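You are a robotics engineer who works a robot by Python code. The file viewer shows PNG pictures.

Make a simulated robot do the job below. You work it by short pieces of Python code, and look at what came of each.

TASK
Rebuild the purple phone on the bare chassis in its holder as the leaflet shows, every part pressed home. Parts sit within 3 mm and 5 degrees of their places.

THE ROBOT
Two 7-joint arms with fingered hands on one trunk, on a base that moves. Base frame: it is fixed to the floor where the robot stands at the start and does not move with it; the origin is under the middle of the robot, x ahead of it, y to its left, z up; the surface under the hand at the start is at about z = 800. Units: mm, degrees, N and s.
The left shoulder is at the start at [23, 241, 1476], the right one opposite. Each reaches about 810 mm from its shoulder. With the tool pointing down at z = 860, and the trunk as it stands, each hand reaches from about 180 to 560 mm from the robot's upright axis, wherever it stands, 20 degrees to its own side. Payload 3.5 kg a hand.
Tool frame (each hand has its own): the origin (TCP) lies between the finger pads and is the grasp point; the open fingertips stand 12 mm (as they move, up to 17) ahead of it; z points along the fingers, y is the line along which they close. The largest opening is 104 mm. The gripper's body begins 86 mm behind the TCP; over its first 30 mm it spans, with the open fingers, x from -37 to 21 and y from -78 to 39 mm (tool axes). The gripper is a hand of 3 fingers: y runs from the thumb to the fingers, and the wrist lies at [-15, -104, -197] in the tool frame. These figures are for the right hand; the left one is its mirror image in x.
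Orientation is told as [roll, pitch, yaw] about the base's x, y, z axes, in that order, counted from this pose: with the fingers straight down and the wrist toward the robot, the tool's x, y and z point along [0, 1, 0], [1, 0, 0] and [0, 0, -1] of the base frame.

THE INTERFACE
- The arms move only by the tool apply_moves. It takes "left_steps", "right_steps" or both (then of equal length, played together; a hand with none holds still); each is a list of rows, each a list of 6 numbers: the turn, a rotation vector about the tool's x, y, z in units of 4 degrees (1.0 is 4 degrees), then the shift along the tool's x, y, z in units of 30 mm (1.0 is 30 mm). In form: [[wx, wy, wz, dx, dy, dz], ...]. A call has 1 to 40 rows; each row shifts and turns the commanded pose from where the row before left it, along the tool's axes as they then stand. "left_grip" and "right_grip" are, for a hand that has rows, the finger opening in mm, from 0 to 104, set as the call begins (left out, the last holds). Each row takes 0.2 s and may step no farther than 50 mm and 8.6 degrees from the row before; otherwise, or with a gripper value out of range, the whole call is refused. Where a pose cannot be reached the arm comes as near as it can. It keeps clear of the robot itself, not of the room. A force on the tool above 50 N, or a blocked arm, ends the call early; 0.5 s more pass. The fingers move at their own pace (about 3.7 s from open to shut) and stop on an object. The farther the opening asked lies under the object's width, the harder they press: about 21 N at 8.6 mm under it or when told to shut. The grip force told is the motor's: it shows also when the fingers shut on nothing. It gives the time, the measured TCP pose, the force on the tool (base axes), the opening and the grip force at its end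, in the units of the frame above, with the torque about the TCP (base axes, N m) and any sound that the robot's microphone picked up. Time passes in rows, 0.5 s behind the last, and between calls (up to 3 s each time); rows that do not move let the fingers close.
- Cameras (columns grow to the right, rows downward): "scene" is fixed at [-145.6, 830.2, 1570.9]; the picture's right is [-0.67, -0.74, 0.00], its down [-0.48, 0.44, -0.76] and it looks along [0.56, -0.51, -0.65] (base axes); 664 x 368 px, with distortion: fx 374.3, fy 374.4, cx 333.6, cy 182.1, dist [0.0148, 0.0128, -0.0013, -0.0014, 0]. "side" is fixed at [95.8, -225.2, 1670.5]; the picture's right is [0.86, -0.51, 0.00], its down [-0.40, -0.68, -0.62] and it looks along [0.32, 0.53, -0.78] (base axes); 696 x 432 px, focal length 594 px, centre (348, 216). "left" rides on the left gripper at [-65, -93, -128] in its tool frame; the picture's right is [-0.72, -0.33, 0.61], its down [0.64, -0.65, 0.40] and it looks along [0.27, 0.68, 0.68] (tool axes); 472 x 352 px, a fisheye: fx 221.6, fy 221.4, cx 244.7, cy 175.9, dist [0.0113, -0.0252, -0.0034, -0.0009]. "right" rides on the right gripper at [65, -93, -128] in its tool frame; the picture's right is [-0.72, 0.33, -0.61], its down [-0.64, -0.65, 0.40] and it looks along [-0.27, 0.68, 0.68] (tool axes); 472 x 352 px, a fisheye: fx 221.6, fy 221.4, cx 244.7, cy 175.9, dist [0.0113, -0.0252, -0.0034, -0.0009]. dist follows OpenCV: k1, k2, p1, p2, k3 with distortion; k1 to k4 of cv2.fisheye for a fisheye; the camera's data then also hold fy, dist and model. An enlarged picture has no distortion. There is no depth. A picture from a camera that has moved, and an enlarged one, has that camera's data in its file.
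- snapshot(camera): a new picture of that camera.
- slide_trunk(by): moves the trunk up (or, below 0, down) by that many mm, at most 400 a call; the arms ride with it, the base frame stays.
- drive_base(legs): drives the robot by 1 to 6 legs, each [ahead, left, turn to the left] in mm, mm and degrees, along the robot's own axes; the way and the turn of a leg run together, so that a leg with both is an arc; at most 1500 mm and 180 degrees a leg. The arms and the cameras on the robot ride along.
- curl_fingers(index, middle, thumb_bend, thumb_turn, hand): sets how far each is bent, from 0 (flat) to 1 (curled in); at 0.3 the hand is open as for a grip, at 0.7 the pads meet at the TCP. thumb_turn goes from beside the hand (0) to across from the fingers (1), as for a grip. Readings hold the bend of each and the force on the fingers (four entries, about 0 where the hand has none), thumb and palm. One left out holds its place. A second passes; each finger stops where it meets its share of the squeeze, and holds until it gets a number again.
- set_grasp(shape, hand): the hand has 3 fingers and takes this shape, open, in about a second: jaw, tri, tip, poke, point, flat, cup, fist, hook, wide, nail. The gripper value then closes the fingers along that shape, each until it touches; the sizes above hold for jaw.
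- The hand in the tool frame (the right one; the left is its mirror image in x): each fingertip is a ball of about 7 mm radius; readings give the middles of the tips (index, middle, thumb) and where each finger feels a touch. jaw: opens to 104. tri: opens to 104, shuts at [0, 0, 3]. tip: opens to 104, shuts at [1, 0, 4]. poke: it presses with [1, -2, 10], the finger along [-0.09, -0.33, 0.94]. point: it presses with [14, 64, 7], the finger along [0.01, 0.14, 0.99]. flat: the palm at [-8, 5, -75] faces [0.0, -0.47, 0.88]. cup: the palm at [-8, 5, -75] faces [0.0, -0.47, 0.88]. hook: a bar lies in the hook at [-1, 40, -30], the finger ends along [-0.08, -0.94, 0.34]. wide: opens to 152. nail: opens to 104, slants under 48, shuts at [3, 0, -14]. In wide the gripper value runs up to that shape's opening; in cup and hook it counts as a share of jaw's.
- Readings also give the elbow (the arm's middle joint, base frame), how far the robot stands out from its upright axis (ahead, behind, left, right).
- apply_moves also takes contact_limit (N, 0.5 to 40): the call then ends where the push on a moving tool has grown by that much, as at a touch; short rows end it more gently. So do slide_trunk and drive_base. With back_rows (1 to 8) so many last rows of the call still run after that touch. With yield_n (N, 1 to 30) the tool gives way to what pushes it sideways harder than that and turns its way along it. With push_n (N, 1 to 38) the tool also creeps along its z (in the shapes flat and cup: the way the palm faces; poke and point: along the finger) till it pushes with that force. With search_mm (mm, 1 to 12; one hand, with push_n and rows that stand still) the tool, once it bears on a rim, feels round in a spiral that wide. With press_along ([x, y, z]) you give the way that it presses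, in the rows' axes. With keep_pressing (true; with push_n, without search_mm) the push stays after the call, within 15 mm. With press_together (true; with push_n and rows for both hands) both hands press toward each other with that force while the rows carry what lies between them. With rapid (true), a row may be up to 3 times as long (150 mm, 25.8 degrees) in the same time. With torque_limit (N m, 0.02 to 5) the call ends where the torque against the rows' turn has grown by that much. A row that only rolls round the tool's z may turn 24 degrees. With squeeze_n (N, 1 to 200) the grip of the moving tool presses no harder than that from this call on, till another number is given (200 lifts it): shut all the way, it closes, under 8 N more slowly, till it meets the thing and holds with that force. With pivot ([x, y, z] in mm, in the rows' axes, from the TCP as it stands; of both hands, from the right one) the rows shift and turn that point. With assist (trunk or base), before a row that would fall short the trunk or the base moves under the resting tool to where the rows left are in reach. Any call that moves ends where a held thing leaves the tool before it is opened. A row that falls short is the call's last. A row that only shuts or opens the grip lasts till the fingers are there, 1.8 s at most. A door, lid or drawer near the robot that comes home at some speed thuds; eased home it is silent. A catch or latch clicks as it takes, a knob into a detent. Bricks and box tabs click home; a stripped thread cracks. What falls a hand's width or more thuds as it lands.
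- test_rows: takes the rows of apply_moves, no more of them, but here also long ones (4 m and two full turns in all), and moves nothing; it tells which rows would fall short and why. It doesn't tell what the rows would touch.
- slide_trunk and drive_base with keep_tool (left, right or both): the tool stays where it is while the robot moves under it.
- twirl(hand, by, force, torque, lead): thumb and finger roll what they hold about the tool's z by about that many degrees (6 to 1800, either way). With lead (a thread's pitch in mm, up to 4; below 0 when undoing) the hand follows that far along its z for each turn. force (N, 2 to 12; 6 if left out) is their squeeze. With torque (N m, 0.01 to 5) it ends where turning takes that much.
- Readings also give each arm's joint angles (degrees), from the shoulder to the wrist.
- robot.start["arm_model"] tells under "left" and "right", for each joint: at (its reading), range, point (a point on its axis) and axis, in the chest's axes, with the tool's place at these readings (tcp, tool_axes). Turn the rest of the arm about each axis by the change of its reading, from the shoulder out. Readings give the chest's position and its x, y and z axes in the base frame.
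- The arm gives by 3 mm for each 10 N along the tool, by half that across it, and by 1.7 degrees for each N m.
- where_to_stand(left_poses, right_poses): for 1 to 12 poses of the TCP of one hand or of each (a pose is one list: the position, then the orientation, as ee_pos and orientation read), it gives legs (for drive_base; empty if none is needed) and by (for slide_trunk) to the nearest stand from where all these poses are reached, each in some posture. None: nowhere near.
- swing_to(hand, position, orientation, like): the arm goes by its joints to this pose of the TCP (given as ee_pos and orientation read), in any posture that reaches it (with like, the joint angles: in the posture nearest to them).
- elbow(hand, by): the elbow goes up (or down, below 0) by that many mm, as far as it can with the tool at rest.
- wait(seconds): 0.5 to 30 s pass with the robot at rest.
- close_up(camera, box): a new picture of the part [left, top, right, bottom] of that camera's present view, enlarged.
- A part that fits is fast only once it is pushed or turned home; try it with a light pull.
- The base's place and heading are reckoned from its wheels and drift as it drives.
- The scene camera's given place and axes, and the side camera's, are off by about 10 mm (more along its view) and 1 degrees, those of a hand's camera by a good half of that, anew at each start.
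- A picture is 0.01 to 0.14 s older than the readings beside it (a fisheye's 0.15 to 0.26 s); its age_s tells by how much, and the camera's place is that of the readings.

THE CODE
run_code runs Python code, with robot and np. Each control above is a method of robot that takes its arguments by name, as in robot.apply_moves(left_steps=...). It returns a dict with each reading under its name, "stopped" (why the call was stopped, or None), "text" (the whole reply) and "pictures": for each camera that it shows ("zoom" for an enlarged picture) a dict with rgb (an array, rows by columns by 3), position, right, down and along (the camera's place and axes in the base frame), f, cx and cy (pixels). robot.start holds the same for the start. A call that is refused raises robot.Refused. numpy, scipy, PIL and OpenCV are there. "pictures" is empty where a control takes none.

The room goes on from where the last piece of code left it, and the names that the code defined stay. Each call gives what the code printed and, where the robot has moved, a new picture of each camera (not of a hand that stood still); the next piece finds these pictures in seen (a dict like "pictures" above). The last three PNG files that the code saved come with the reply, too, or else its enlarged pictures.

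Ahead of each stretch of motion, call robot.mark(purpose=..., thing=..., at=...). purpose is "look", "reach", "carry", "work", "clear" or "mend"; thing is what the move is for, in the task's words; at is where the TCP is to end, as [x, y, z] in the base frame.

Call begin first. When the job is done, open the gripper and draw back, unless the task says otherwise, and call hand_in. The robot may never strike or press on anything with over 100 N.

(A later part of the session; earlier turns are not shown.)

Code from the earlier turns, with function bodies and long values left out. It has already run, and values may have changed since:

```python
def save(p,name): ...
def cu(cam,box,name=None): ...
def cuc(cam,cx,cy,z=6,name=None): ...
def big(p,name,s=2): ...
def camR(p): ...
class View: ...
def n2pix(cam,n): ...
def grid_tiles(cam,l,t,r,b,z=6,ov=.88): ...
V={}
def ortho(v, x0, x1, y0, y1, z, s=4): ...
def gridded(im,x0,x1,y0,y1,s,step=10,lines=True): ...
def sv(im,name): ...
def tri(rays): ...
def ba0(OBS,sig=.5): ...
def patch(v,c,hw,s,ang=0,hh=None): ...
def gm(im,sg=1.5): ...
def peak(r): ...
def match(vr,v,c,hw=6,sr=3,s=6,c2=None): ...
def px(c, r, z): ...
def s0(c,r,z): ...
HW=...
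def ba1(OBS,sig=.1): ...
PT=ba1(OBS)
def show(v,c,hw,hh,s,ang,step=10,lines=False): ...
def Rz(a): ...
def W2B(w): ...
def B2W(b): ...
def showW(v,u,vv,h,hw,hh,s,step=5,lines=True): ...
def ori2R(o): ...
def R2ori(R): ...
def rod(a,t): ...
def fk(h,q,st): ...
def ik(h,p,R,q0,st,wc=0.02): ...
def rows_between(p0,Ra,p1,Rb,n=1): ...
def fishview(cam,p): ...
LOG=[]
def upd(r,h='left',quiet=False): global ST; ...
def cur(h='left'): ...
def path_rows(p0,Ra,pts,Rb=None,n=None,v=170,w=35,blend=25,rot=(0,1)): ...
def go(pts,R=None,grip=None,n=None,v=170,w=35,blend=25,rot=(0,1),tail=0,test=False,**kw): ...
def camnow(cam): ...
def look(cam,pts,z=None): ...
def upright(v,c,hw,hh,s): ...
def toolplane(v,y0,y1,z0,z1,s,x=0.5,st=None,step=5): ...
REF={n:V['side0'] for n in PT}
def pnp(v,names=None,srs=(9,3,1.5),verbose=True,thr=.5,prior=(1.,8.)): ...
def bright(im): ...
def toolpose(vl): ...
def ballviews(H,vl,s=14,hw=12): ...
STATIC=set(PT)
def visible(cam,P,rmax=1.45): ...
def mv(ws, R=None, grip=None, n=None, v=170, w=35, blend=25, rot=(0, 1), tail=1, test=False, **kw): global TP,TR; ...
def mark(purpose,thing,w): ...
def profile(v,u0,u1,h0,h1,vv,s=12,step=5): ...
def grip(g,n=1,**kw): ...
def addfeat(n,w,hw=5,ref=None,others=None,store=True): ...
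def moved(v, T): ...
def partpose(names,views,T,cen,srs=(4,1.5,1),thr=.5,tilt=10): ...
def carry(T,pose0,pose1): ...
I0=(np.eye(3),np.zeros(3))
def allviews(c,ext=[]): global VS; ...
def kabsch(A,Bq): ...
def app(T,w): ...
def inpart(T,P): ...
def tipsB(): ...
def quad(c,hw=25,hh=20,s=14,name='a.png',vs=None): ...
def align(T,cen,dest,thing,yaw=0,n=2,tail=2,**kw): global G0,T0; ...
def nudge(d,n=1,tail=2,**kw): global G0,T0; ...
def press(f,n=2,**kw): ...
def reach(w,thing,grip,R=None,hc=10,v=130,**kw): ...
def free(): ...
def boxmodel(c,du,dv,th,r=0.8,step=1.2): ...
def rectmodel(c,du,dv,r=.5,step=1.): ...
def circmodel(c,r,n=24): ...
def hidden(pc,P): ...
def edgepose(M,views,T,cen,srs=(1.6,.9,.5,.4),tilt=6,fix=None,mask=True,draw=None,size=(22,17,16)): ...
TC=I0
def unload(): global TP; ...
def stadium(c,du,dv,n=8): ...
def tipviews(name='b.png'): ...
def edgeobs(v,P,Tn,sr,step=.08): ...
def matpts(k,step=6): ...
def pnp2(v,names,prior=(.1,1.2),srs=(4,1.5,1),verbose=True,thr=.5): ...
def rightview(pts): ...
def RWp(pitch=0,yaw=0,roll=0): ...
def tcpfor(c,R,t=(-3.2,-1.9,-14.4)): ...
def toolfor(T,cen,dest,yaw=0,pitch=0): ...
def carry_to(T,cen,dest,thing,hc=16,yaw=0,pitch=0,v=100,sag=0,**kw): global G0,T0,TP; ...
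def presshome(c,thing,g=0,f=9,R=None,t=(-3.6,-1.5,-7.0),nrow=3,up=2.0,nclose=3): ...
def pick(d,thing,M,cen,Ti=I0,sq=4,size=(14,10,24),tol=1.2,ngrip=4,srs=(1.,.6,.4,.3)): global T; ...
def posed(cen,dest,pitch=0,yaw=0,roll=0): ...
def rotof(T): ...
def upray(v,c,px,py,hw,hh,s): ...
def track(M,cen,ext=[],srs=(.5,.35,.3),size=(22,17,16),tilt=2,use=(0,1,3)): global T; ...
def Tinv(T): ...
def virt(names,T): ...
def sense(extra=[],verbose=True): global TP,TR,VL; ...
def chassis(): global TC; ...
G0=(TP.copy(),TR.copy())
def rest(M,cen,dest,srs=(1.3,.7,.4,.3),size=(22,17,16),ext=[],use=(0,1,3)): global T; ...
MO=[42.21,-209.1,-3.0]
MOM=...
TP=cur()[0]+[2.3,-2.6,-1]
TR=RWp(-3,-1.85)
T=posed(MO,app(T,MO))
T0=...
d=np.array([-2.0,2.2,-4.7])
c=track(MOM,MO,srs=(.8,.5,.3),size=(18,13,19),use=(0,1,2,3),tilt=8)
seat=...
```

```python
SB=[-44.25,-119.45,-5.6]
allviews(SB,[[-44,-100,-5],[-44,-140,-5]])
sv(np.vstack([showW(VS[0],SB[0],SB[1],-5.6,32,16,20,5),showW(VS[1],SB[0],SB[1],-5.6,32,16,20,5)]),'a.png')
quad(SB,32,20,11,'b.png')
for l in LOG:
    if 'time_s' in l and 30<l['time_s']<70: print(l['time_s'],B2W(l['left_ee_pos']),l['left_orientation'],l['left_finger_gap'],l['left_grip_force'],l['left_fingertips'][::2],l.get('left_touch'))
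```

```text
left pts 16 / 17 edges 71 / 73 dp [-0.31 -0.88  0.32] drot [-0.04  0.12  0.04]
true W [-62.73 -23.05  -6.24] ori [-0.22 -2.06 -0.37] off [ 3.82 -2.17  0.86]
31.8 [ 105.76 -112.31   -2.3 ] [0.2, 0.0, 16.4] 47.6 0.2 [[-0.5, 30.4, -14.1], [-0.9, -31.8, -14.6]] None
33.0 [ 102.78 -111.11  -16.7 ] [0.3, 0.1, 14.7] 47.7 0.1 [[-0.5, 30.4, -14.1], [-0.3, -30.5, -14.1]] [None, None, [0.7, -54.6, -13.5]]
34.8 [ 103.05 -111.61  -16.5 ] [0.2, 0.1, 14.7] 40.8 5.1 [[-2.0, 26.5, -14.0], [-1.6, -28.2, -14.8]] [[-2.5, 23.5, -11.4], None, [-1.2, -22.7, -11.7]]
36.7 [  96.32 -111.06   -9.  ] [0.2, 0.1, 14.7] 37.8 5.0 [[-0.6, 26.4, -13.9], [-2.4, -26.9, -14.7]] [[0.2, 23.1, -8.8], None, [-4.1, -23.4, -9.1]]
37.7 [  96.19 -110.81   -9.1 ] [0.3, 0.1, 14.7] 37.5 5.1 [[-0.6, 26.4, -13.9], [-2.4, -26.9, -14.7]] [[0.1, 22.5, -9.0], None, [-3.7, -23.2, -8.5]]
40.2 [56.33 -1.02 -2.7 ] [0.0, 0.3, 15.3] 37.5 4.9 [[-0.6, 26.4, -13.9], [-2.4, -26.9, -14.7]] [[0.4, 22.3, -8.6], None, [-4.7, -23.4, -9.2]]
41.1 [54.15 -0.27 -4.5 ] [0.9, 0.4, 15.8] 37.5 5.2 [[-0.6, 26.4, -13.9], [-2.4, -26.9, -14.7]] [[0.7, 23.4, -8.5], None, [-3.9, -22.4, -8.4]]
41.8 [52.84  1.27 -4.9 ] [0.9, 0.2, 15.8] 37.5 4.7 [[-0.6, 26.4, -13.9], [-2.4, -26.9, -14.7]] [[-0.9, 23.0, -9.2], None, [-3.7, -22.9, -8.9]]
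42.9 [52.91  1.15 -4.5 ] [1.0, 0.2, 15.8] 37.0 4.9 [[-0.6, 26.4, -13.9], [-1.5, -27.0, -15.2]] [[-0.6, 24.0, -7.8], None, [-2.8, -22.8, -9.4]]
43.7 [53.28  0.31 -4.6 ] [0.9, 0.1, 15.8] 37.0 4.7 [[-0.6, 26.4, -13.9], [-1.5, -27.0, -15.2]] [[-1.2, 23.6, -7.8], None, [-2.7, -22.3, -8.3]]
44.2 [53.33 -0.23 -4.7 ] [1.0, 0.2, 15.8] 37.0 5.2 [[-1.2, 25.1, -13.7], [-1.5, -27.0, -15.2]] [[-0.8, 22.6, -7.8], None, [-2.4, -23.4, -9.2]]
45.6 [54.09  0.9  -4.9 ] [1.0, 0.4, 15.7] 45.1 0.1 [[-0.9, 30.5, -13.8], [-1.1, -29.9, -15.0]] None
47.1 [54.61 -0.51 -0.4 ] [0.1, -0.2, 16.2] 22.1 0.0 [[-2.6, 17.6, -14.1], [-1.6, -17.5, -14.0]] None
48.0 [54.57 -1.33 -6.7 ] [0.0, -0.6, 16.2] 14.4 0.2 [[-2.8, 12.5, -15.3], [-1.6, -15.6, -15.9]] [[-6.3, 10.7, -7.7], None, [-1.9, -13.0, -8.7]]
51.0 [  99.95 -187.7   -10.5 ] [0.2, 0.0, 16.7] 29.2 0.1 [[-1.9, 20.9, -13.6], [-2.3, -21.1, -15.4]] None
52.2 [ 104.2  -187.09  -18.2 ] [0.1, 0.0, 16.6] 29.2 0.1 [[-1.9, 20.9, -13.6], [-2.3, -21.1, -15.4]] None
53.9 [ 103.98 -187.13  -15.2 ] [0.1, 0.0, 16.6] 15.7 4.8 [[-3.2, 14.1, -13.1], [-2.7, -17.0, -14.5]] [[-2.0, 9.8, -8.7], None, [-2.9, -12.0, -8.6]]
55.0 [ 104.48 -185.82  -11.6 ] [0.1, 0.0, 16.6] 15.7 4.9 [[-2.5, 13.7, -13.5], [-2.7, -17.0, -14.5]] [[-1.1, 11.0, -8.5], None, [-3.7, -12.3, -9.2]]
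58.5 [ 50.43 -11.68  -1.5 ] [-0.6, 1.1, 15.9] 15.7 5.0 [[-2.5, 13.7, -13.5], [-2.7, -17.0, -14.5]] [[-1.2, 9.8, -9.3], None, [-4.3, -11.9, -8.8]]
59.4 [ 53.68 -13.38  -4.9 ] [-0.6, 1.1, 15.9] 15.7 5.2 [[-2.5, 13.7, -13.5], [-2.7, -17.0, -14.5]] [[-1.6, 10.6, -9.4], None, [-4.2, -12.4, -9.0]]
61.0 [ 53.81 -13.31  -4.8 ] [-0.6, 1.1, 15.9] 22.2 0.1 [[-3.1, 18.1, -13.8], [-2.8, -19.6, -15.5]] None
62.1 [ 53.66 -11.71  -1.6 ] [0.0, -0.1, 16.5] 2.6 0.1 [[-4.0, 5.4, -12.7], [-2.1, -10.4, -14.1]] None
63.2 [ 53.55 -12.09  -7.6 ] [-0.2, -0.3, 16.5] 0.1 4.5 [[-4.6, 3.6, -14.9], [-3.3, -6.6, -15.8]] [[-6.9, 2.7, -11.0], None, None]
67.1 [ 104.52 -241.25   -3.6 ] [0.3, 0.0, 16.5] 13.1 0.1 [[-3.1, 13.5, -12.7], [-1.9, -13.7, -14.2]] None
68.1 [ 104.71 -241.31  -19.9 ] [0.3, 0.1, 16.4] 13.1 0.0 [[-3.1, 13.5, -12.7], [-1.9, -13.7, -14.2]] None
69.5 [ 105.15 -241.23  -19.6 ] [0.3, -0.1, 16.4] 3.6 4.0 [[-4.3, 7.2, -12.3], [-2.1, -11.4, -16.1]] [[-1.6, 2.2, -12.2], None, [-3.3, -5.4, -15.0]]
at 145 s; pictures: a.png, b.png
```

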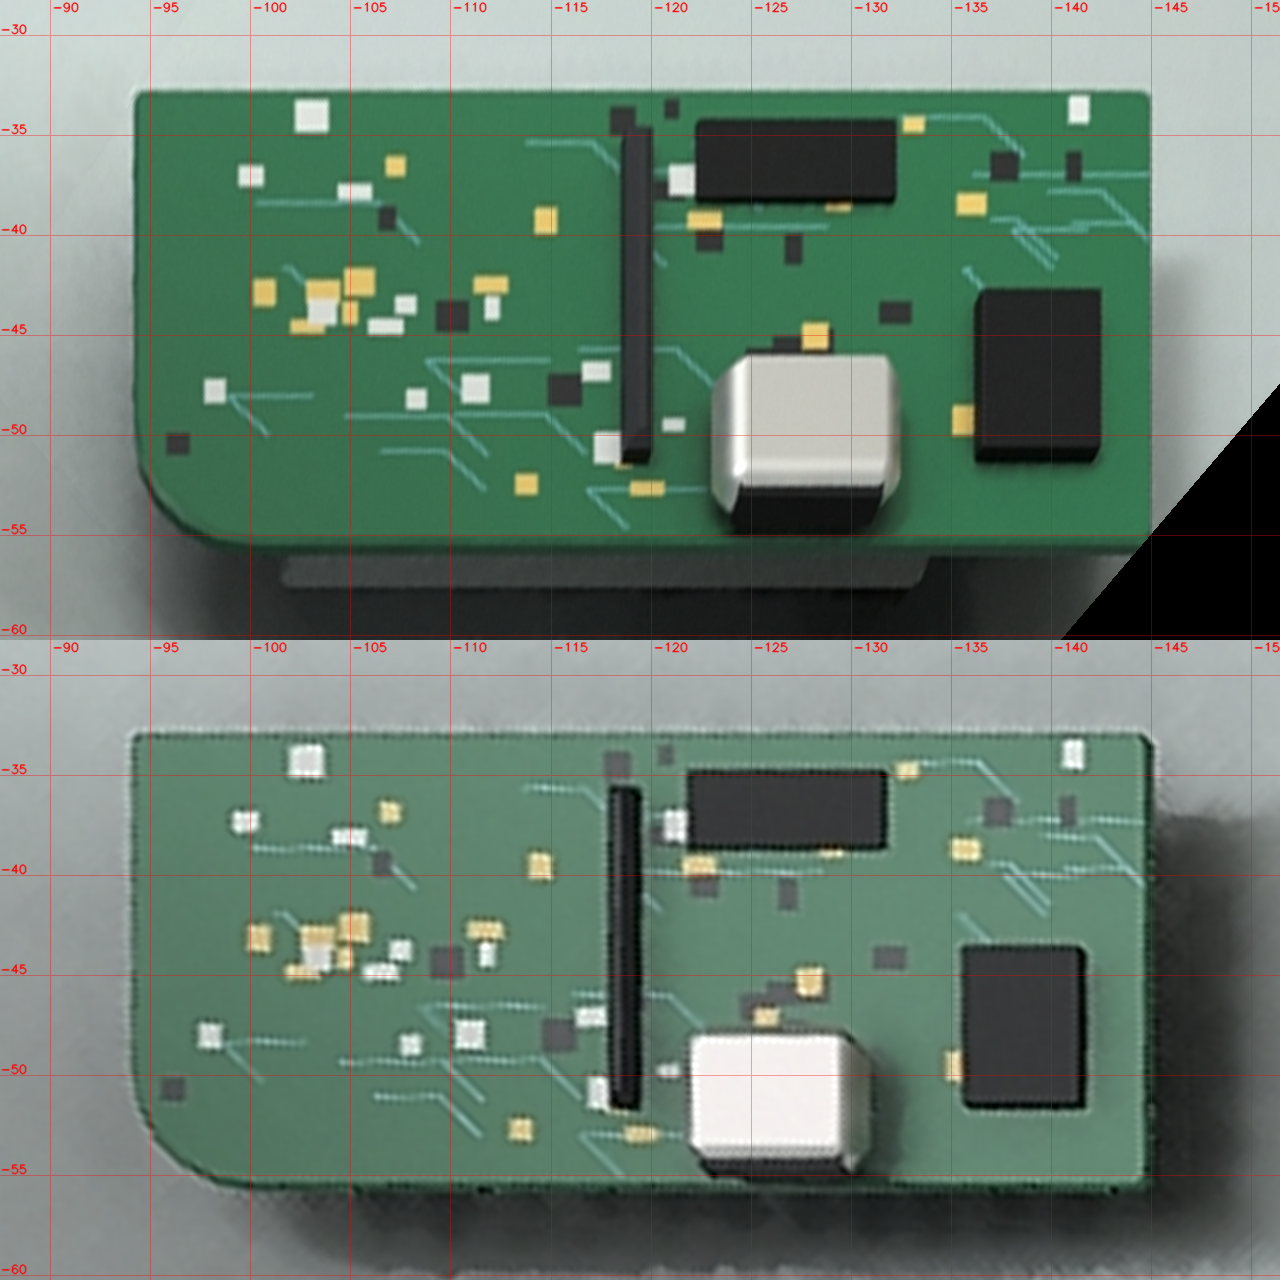

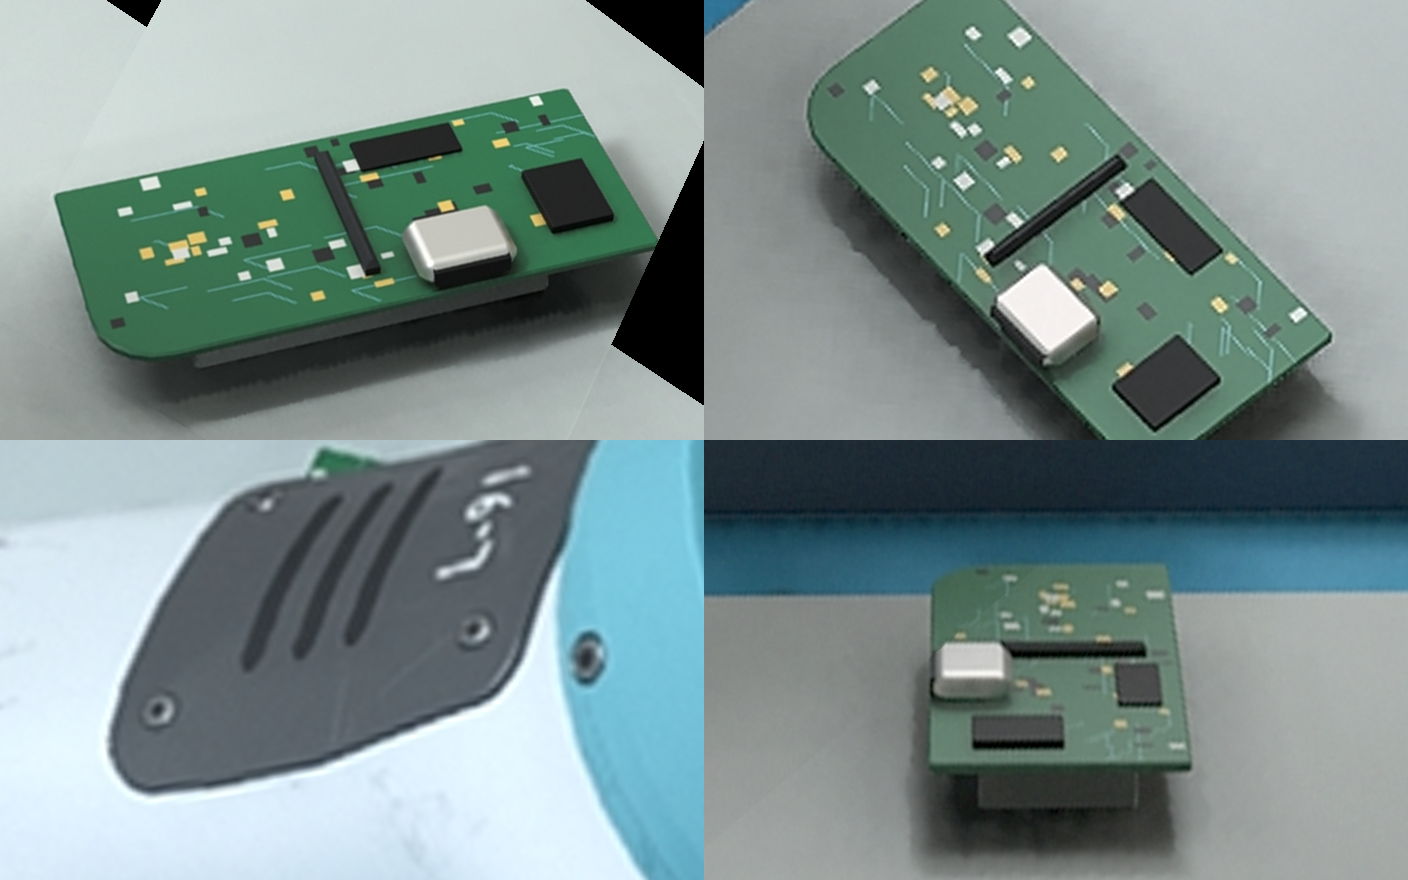

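```python
SBF=[]
for i,(u,v,hw) in enumerate([(-43.5,-103.5,4),(-37.3,-103,3.8),(-45.5,-110,4),(-48.5,-99.5,3.8),(-37.3,-138,3.8),(-50.3,-112.5,3.8),(-42.5,-129,3.3)]):
    n='sb%d'%i; PT[n]=W2B([u,v,-5.6]); REF[n]=VS[1]; HW[n]=hw; SBF.append(n)
partpose(SBF,[V['side0'],V['scene0'],V['left0'],V['right0'],VS[3]],I0,SB,srs=(1.5,1))
for n in('g1','g2','g3'): STATIC.discard(n)
unload()
RS=RWp(-1,1)
gS=tcpfor([SB[0],-118.0,-5.6],RS,(-2.8,-.8,-11.7)); print(gS)
reach(gS+[0,0,11],'sub-board',28,RS,hc=8)
allviews(SB); print(B2W(tipsB())); print(gS-B2W(TP))
quad(SB,45,28,8)
```

```text
part centre W [ -44.39 -119.61   -5.29] rot(u,v,z) [0.02 0.11 0.02] {'side': [7, 7], 'scene': [7, 7], 'left': [7, 7], 'right': [13, 13]}
[ -43.29 -115.18  -17.28]
t 146.7 pos [285.6, 206.9, 810.6] W [ -46.89 -112.55   -7.1 ] ori [0.0, -0.8, 17.5] F [-1.0, -0.4, -0.3] gap 26.5 gf 0.0 ff [0.0, 0.0, 0.1, 0.0, 0.1, 0.0] tips [[-1.8, 20.9, -13.0], [9.2, -3.7, -46.9], [-2.2, -22.3, -15.3]] stopped None ['left_mean force: [-0.19, -0.19, -0.21]', 'right_mean force: [-0.2, 0.0, -0.12]', "left joints allow a turn about the tool's z of: [90.0, -50.0]"]
left pts 19 / 22 edges 58 / 64 dp [-0.89  0.85 -0.72] drot [-0.05  0.03  0.05]
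true W [ -42.9  -114.75   -7.44] ori [-0.03 -0.8   1.22] off [ 4.46 -0.96 -0.34]
[[ -22.15 -116.1     5.85]
 [ -47.44 -105.61   39.39]
 [ -65.36 -117.42    7.55]]
[-0.4  -0.44 -9.84]
at 147 s; pictures: scene, left, side, a.png
```

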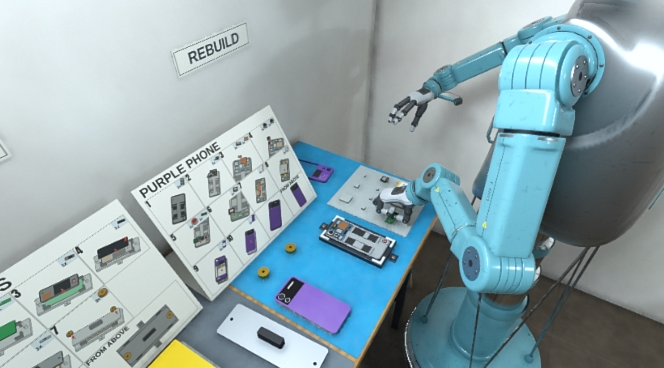

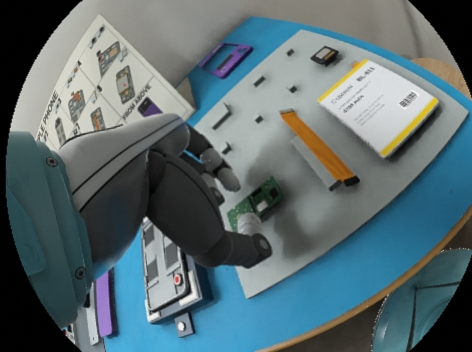

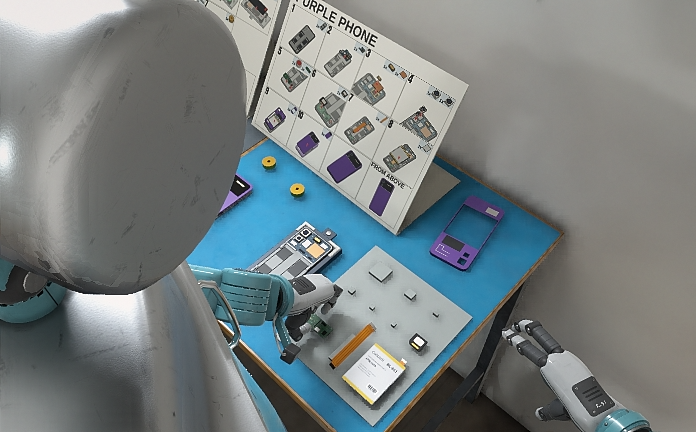

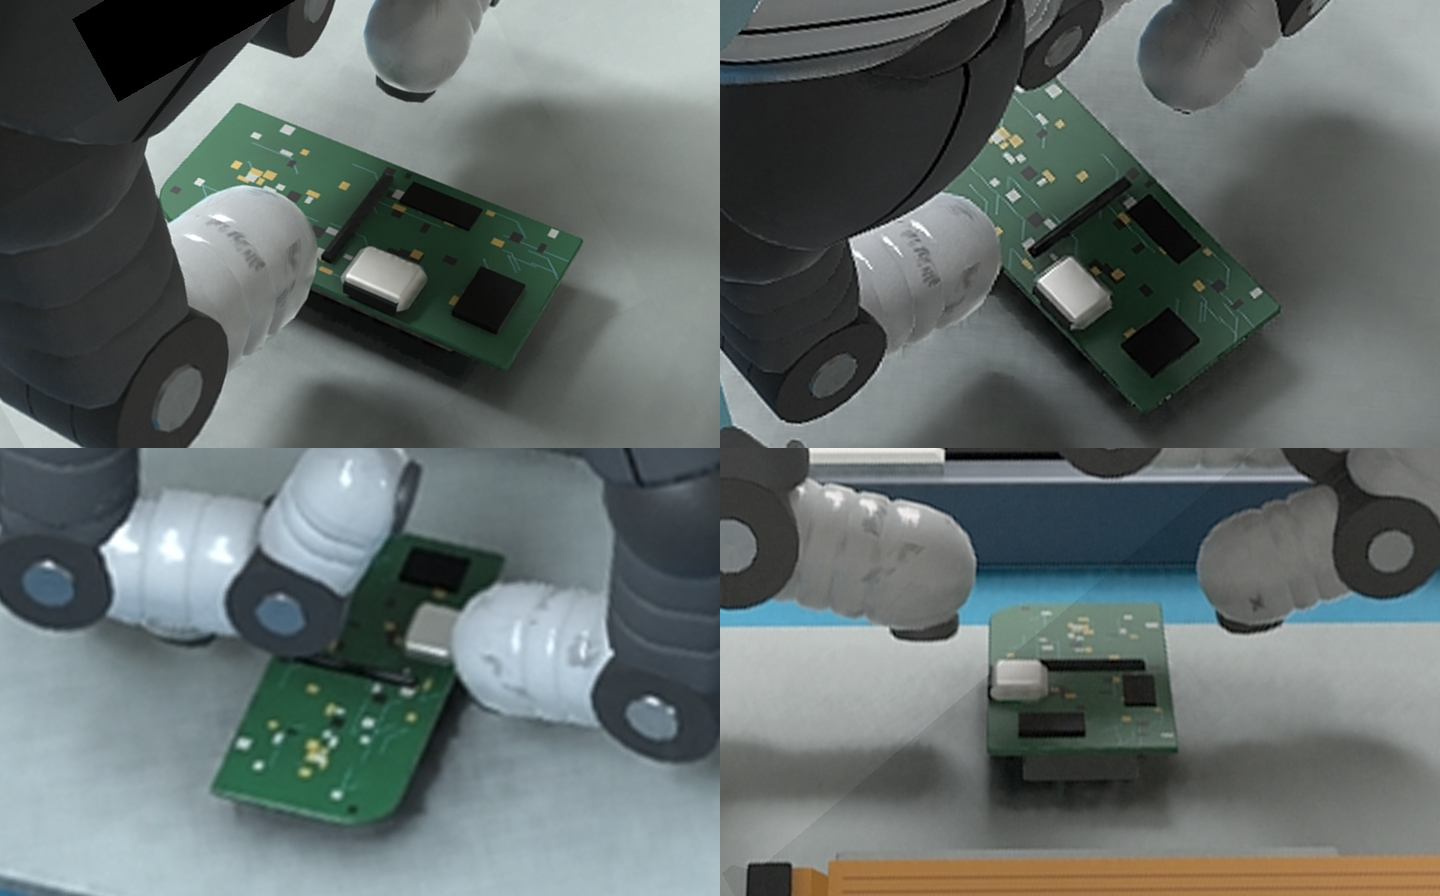

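```python
for n in SBF: PT[n]=REF[n].onz(REF[n].norm(PT[n]),W2B([0,0,-5.3])[2])
T=partpose(SBF,VS,I0,SB,srs=(1.5,1))
def pickf(d,thing,F,cen,Ti=I0,sq=5,tol=1.3,ngrip=4,q=(34,22,10)):
    global T
    w=B2W(TP); d=np.array(d,float); g=w+d
    mark('reach',thing,g)
    mv([w+d*[1,1,.35],g],n=3,blend=3,tail=2)
    sense([W2B(app(Ti,cen))])
    if not(free() and np.abs(B2W(TP)-g).max()<tol): print('NOT CLOSED',B2W(TP)-g); return False
    grip(0,ngrip,squeeze_n=sq)
    allviews(app(Ti,cen),[B2W(Ti[0]@PT[n]+Ti[1]) for n in F]); T=partpose(F,VS,Ti,cen); print(inpart(T,tipsB())); quad(app(T,cen),*q); return True
pickf([-.2,-.5,-9.6],'sub-board',SBF,SB,tol=1.6)
```

```text
part centre W [ -44.27 -119.44   -5.66] rot(u,v,z) [-0.06  0.02 -0.06] {'side': [6, 6], 'scene': [6, 6], 'left': [6, 6], 'right': [6, 6]}
t 147.8 pos [284.3, 207.6, 803.0] W [ -47.94 -111.51  -14.7 ] ori [0.0, -0.8, 17.6] F [-0.4, 0.2, -0.3] gap 26.5 gf 0.1 ff [0.0, 0.0, 0.1, 0.1, 0.0, 0.1] tips [[-1.8, 20.9, -13.0], [9.2, -3.7, -46.9], [-2.2, -22.3, -15.3]] stopped None ['left_mean force: [0.03, 0.15, 0.07]', 'right_mean force: [-0.37, 0.16, 0.04]', "left joints allow a turn about the tool's z of: [90.0, -50.0]"]
left pts 20 / 22 edges 57 / 59 dp [-1.58 -0.58 -0.24] drot [-0.11 -0.01  0.01]
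true W [ -44.57 -114.97  -15.7 ] ori [-0.09 -0.69  1.25] off [ 4.22 -2.35 -1.  ]
t 149.6 pos [284.0, 207.6, 803.4] W [ -48.22 -111.43  -14.3 ] ori [0.1, -0.8, 17.5] F [0.0, -0.3, 1.3] gap 17.4 gf 5.7 ff [5.3, 0.0, 0.0, 0.0, 11.1, 0.0] tips [[-2.9, 15.5, -13.7], [8.9, -2.9, -55.8], [-3.7, -16.3, -15.0]] stopped None ['left_mean force: [-0.13, 0.12, 1.09]', 'left_touch: [[1.2, 9.9, -7.6], -, [-5.0, -13.0, -8.8]]', 'right_mean force: [0.36, -0.25, -0.15]', "left joints allow a turn about the tool's z of: [90.0, -50.0]"]
left pts 22 / 23 edges 56 / 62 dp [-1.54 -0.43 -0.16] drot [-0.1  -0.06  0.01]
true W [ -44.61 -114.89  -15.18] ori [-0.05 -0.74  1.24] off [ 4.46 -2.29 -0.88]
part centre W [ -46.15 -119.79   -5.64] rot(u,v,z) [-0.22  0.02  2.86] {'side': [5, 5], 'scene': [5, 5], 'left': [5, 5], 'right': [6, 6]}
[[ -27.23 -117.97   -1.23]
 [ -45.85 -105.77   40.66]
 [ -59.06 -117.88   -0.35]]
at 150 s; pictures: scene, left, side, a.png
```

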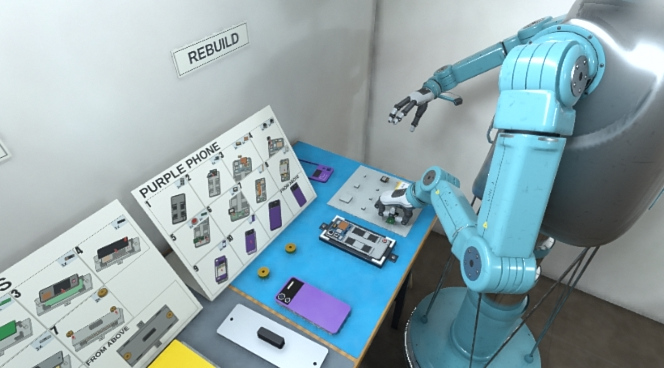

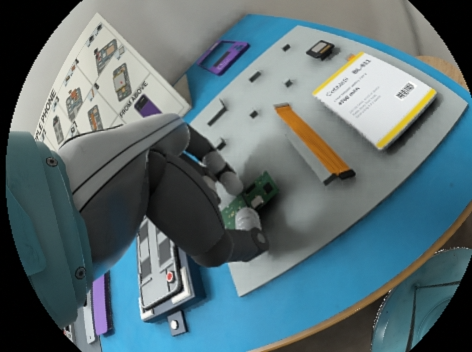

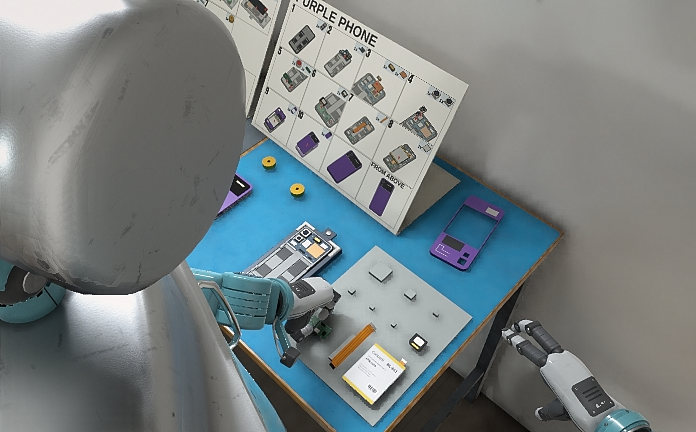

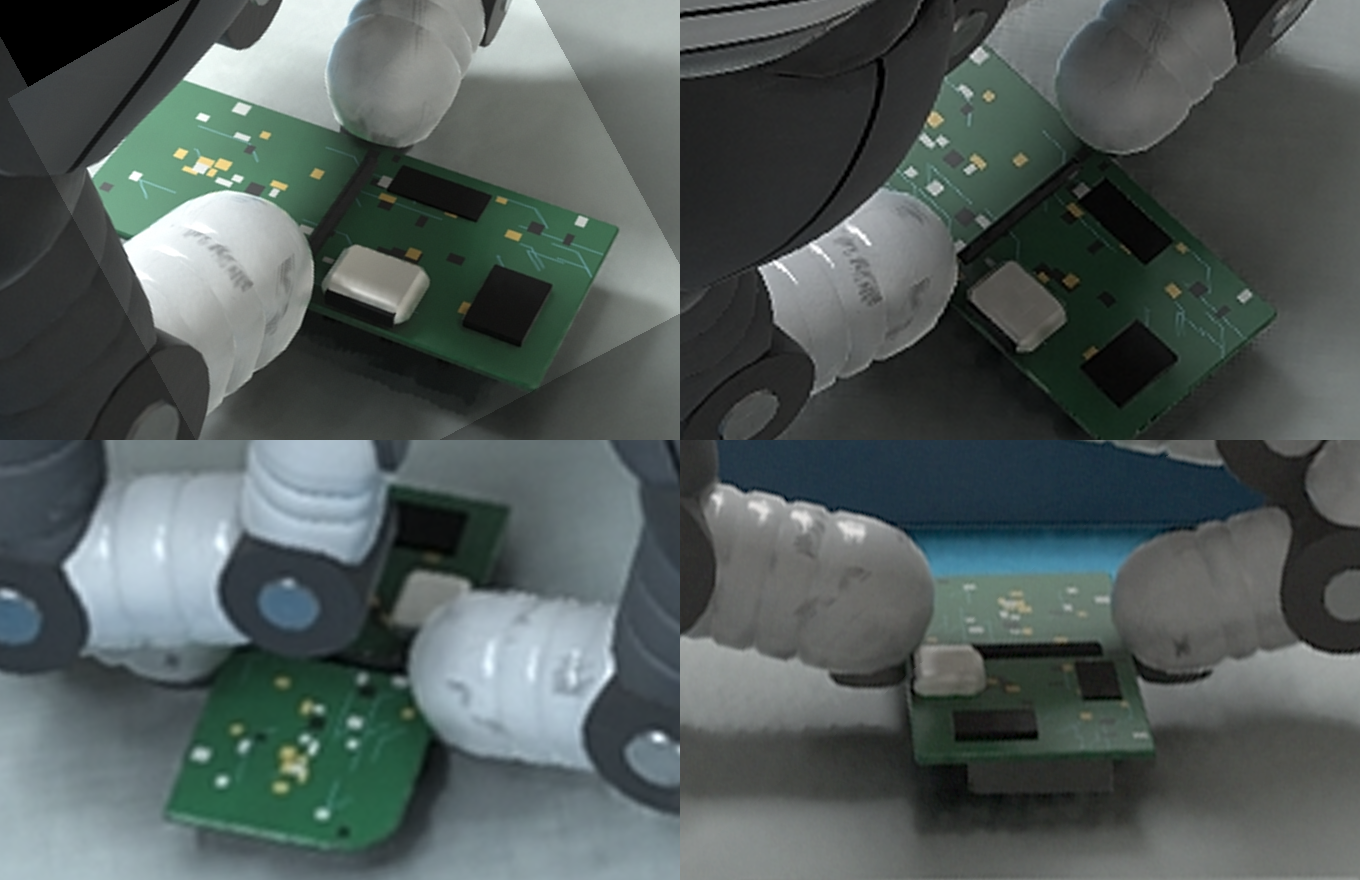

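```python
quad([-35,-118,-6],12,8,28)
```

```text
at 150 s; pictures: a.png
```

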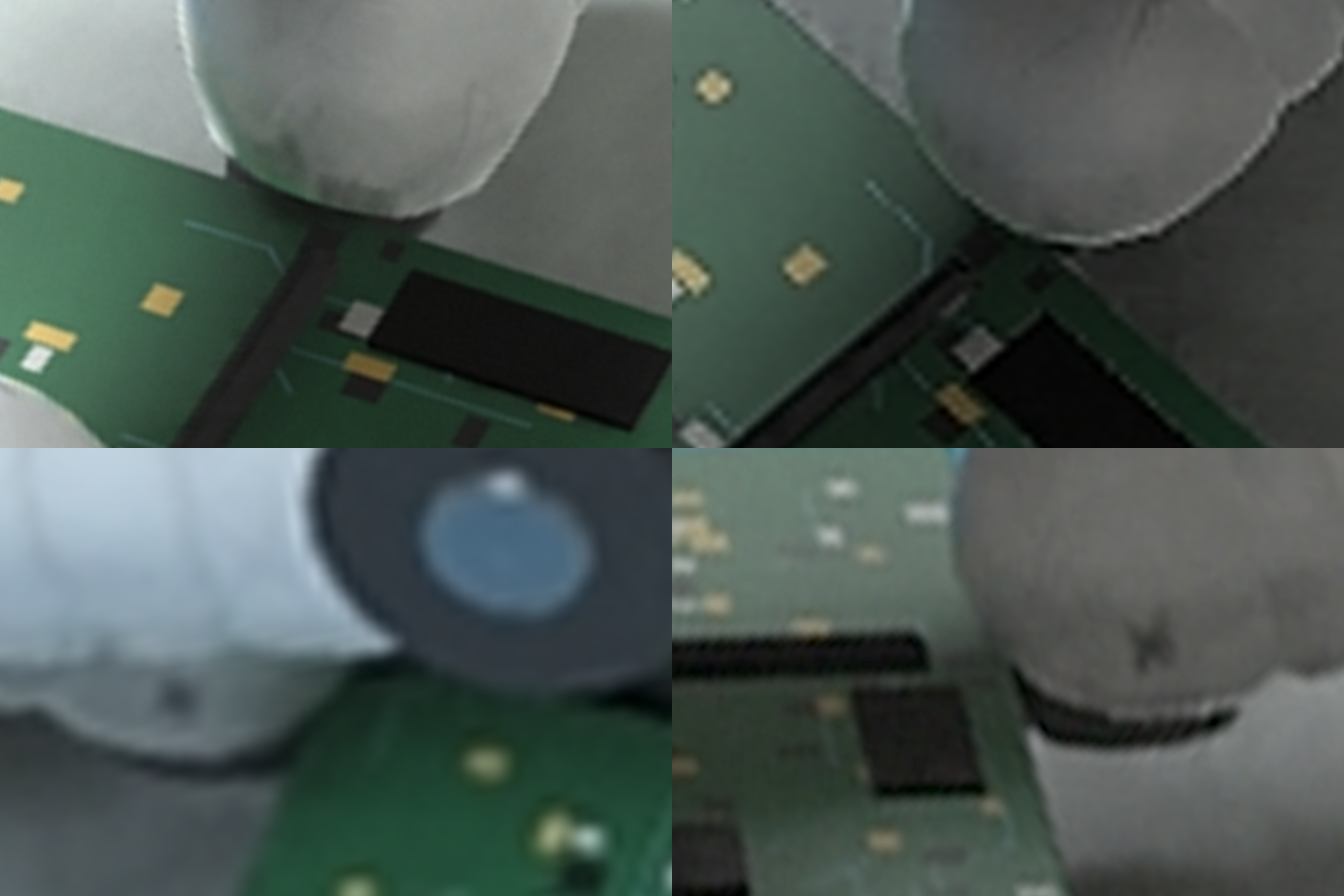

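```python
mark('reach','sub-board',B2W(TP)+[0,0,-2])
nudge([0,0,-2.2],n=1)
def trackf(F,cen,q=(34,22,10),ext=[],Tp=None,**kw):
    global T
    T1=Tp or carry(T0,G0,(TP,TR)); allviews(app(T1,cen),[B2W(T1[0]@PT[n]+T1[1]) for n in F]+list(ext)); T1=Tp or carry(T0,G0,(TP,TR)); print('pred',app(T1,cen))
    T=partpose(F,VS,T1,cen,**kw); print('tips in part',inpart(T,tipsB())[::2]); quad(app(T,cen),*q); return app(T,cen)
trackf(SBF,SB,Tp=T,q=(22,14,16))
```

```text
t 150.3 pos [287.0, 207.1, 802.3] W [ -45.49 -112.76  -15.4 ] ori [0.0, -0.9, 17.6] F [-2.3, 1.7, 5.9] gap 18.0 gf 5.0 ff [6.4, 0.0, 0.1, 0.0, 13.7, 0.0] tips [[-2.9, 15.5, -13.7], [9.0, -4.0, -56.3], [-3.7, -16.3, -15.0]] stopped None ['left_mean force: [-1.79, 1.49, 6.98]', 'left_touch: [[1.1, 10.3, -10.0], -, [-4.5, -12.6, -9.2]]', 'right_mean force: [-0.19, -0.23, -0.04]', "left joints allow a turn about the tool's z of: [90.0, -50.0]"]
left pts 20 / 21 edges 60 / 63 dp [-1.13 -0.45  0.53] drot [ 0.   -0.02  0.09]
true W [ -44.1  -115.52  -15.68] ori [-0.1  -0.84  1.24] off [ 2.13 -2.24 -0.28]
pred [ -46.15 -119.79   -5.64]
part centre W [ -45.51 -120.4    -5.7 ] rot(u,v,z) [0.   0.16 2.94] {'side': [5, 5], 'scene': [5, 5], 'left': [5, 5], 'right': [6, 6]}
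tips in part [[ -27.4  -117.98   -1.61]
 [ -59.22 -117.83   -0.86]]
at 150 s; pictures: scene, side, a.png
```

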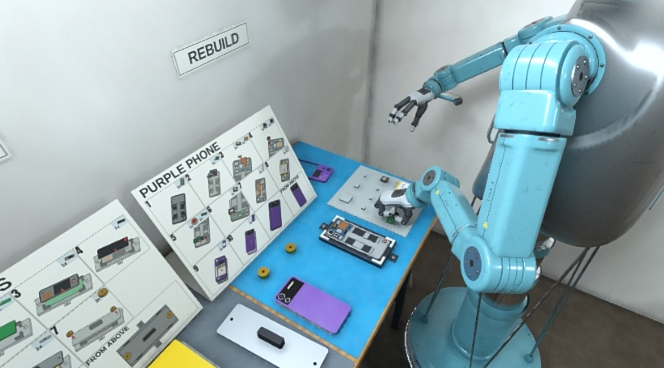

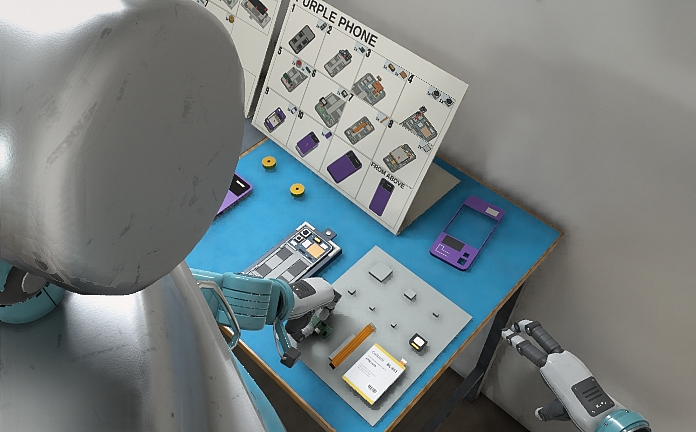

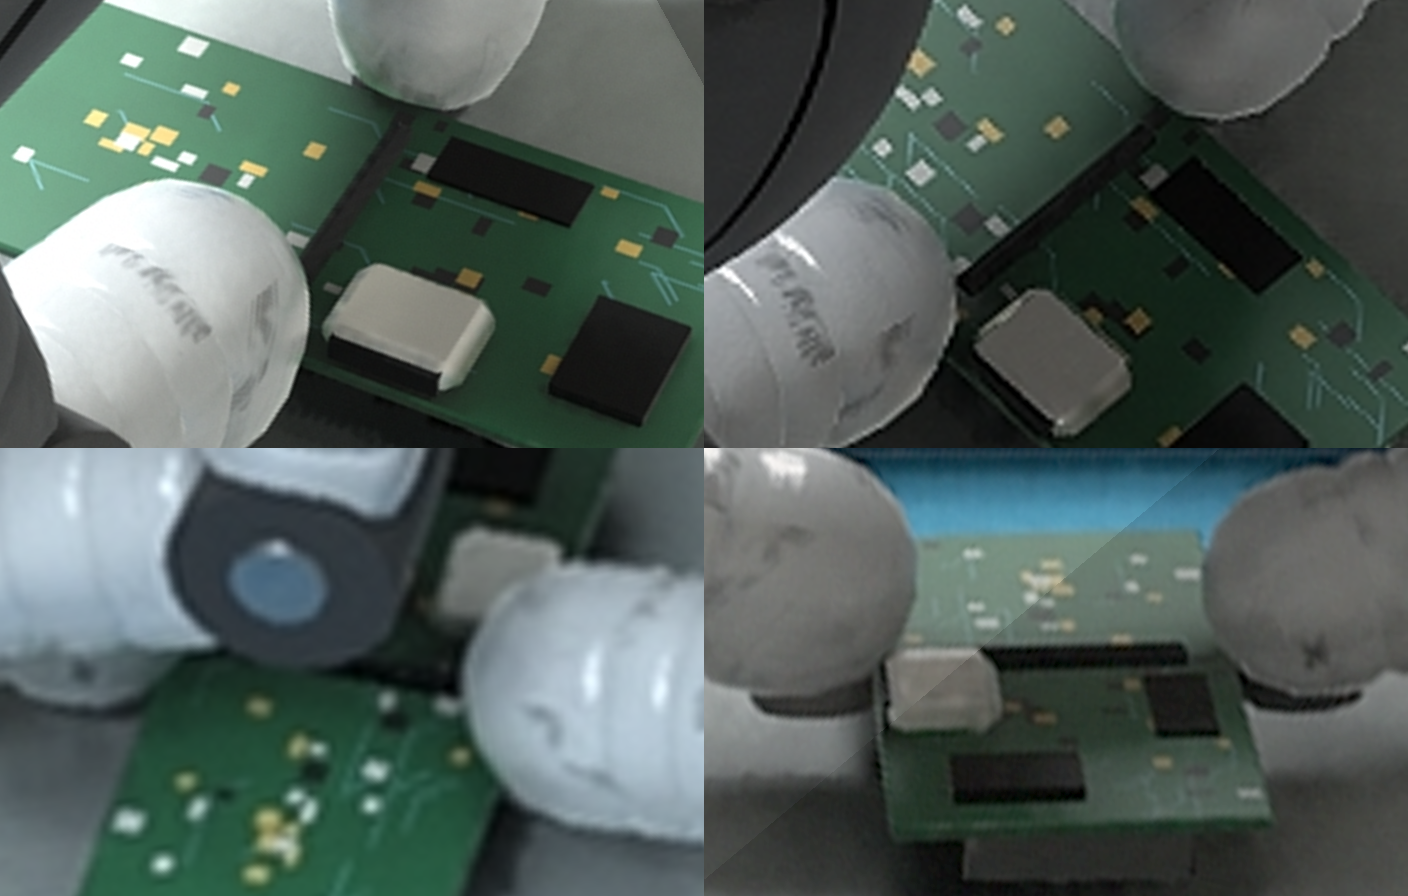

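```python
mark('mend','sub-board',B2W(TP)+[0,0,-1.7])
grip(24,1)
sense([W2B(SB)])
if B2W(TP)[2]<-16.5:
    grip(0,4,squeeze_n=5)
    trackf(SBF,SB,Tp=T,q=(22,14,16))
```

```text
t 152.0 pos [286.9, 207.0, 802.3] W [ -45.62 -112.83  -15.4 ] ori [0.0, -0.8, 17.6] F [0.0, -0.1, 0.5] gap 24.0 gf 0.0 ff [0.0, 0.0, 0.0, 0.0, 0.0, 0.1] tips [[-2.8, 18.7, -14.6], [8.3, -3.3, -50.2], [-3.2, -20.3, -14.4]] stopped None ['left_mean force: [-0.08, 0.12, 0.89]', 'right_mean force: [-0.09, -0.13, -0.14]', "left joints allow a turn about the tool's z of: [90.0, -50.0]"]
left pts 20 / 21 edges 58 / 65 dp [-1.07 -0.44  0.56] drot [-0.02 -0.01  0.09]
true W [ -44.12 -115.67  -15.73] ori [-0.09 -0.73  1.23] off [ 2.25 -2.29 -0.32]
at 152 s; pictures: scene, left, side, 2705_zoom.png, 2706_zoom.png, 2707_zoom.png
```

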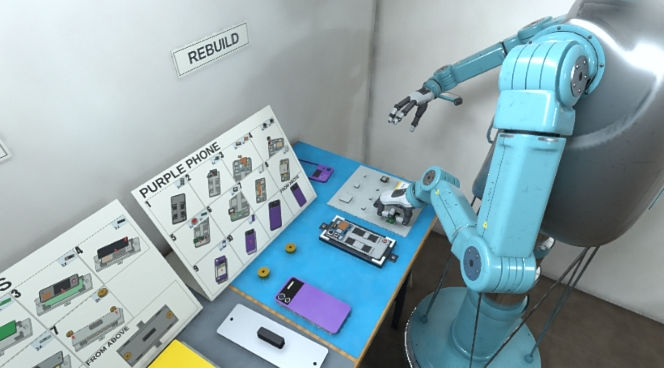

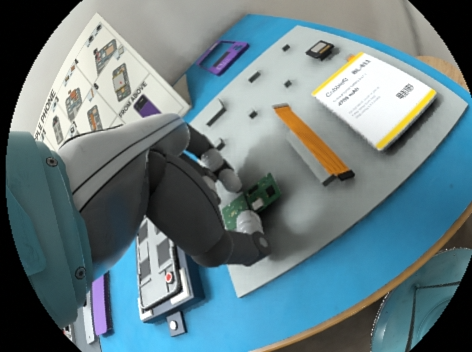

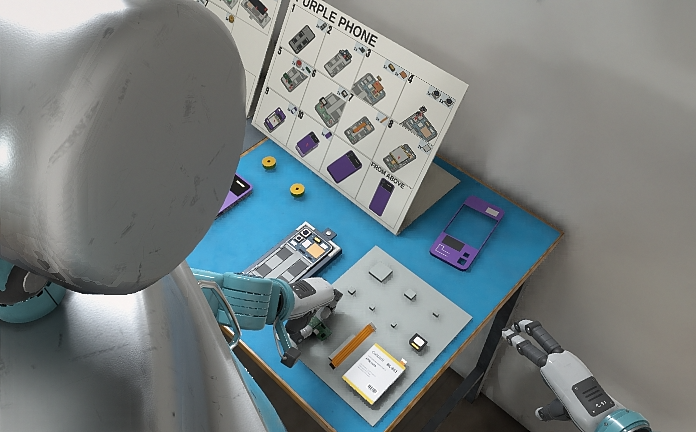

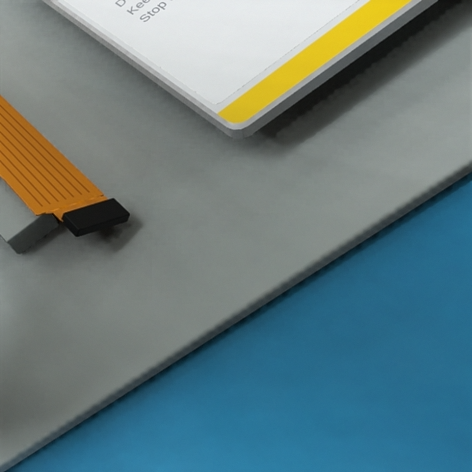

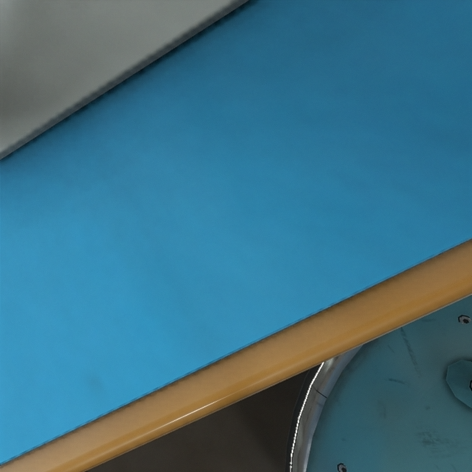

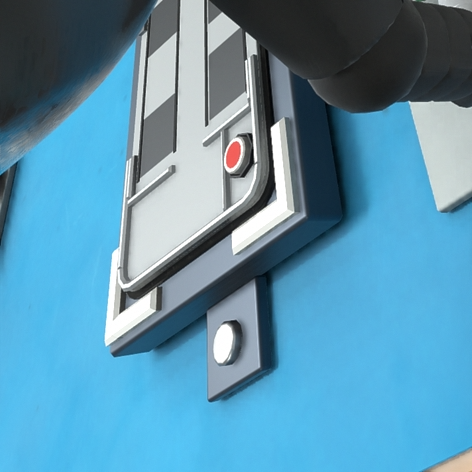

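```python
mv([B2W(TP)+[-.2,0,-2.0]],n=1,tail=1)
sense([W2B(SB)])
if B2W(TP)[2]<-16.6 and free():
    grip(0,4,squeeze_n=5)
    trackf(SBF,SB,Tp=T,q=(22,14,16))
```

```text
t 152.6 pos [286.6, 207.2, 799.0] W [ -45.85 -112.55  -18.7 ] ori [0.0, -0.8, 17.5] F [0.1, 0.7, 0.6] gap 24.0 gf 0.1 ff [0.1, 0.1, 0.0, 0.1, 0.0, 0.1] tips [[-2.8, 18.7, -14.6], [9.0, -4.3, -46.6], [-3.2, -20.3, -14.4]] stopped None ["left joints allow a turn about the tool's z of: [90.0, -50.0]"]
left pts 19 / 20 edges 53 / 60 dp [-0.76 -0.46  3.32] drot [-0.09  0.18  0.  ]
true W [ -44.12 -115.65  -17.63] ori [-0.09 -0.71  1.22] off [ 2.54 -2.47  1.07]
t 154.0 pos [285.3, 207.2, 799.6] W [ -47.09 -112.18  -18.1 ] ori [0.0, -0.8, 17.5] F [-0.8, -1.0, 2.0] gap 17.4 gf 5.5 ff [4.7, 0.0, 0.1, 0.1, 5.5, 0.0] tips [[-3.0, 15.3, -14.1], [8.4, -4.1, -55.2], [-2.9, -17.9, -15.2]] stopped None ['left_mean force: [-0.05, 0.21, 1.23]', 'left_touch: [[-2.9, 11.4, -13.0], -, [-3.1, -12.6, -12.4]]', 'right_mean force: [-0.25, 0.2, -0.1]', "left joints allow a turn about the tool's z of: [90.0, -50.0]"]
left pts 19 / 20 edges 51 / 54 dp [-1.05  0.15  0.44] drot [-0.01  0.05  0.08]
true W [ -44.1  -115.56  -18.58] ori [-0.12 -0.74  1.22] off [ 3.84 -2.38 -0.48]
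pred [ -45.51 -120.4    -5.7 ]
part centre W [ -45.37 -121.65   -5.12] rot(u,v,z) [ 0.22 -5.52 -3.46] {'side': [5, 5], 'scene': [4, 4], 'left': [6, 6], 'right': [6, 6]}
tips in part [[ -28.03 -115.02   -6.34]
 [ -60.92 -117.62   -2.47]]
at 154 s; pictures: scene, left, side, a.png
```

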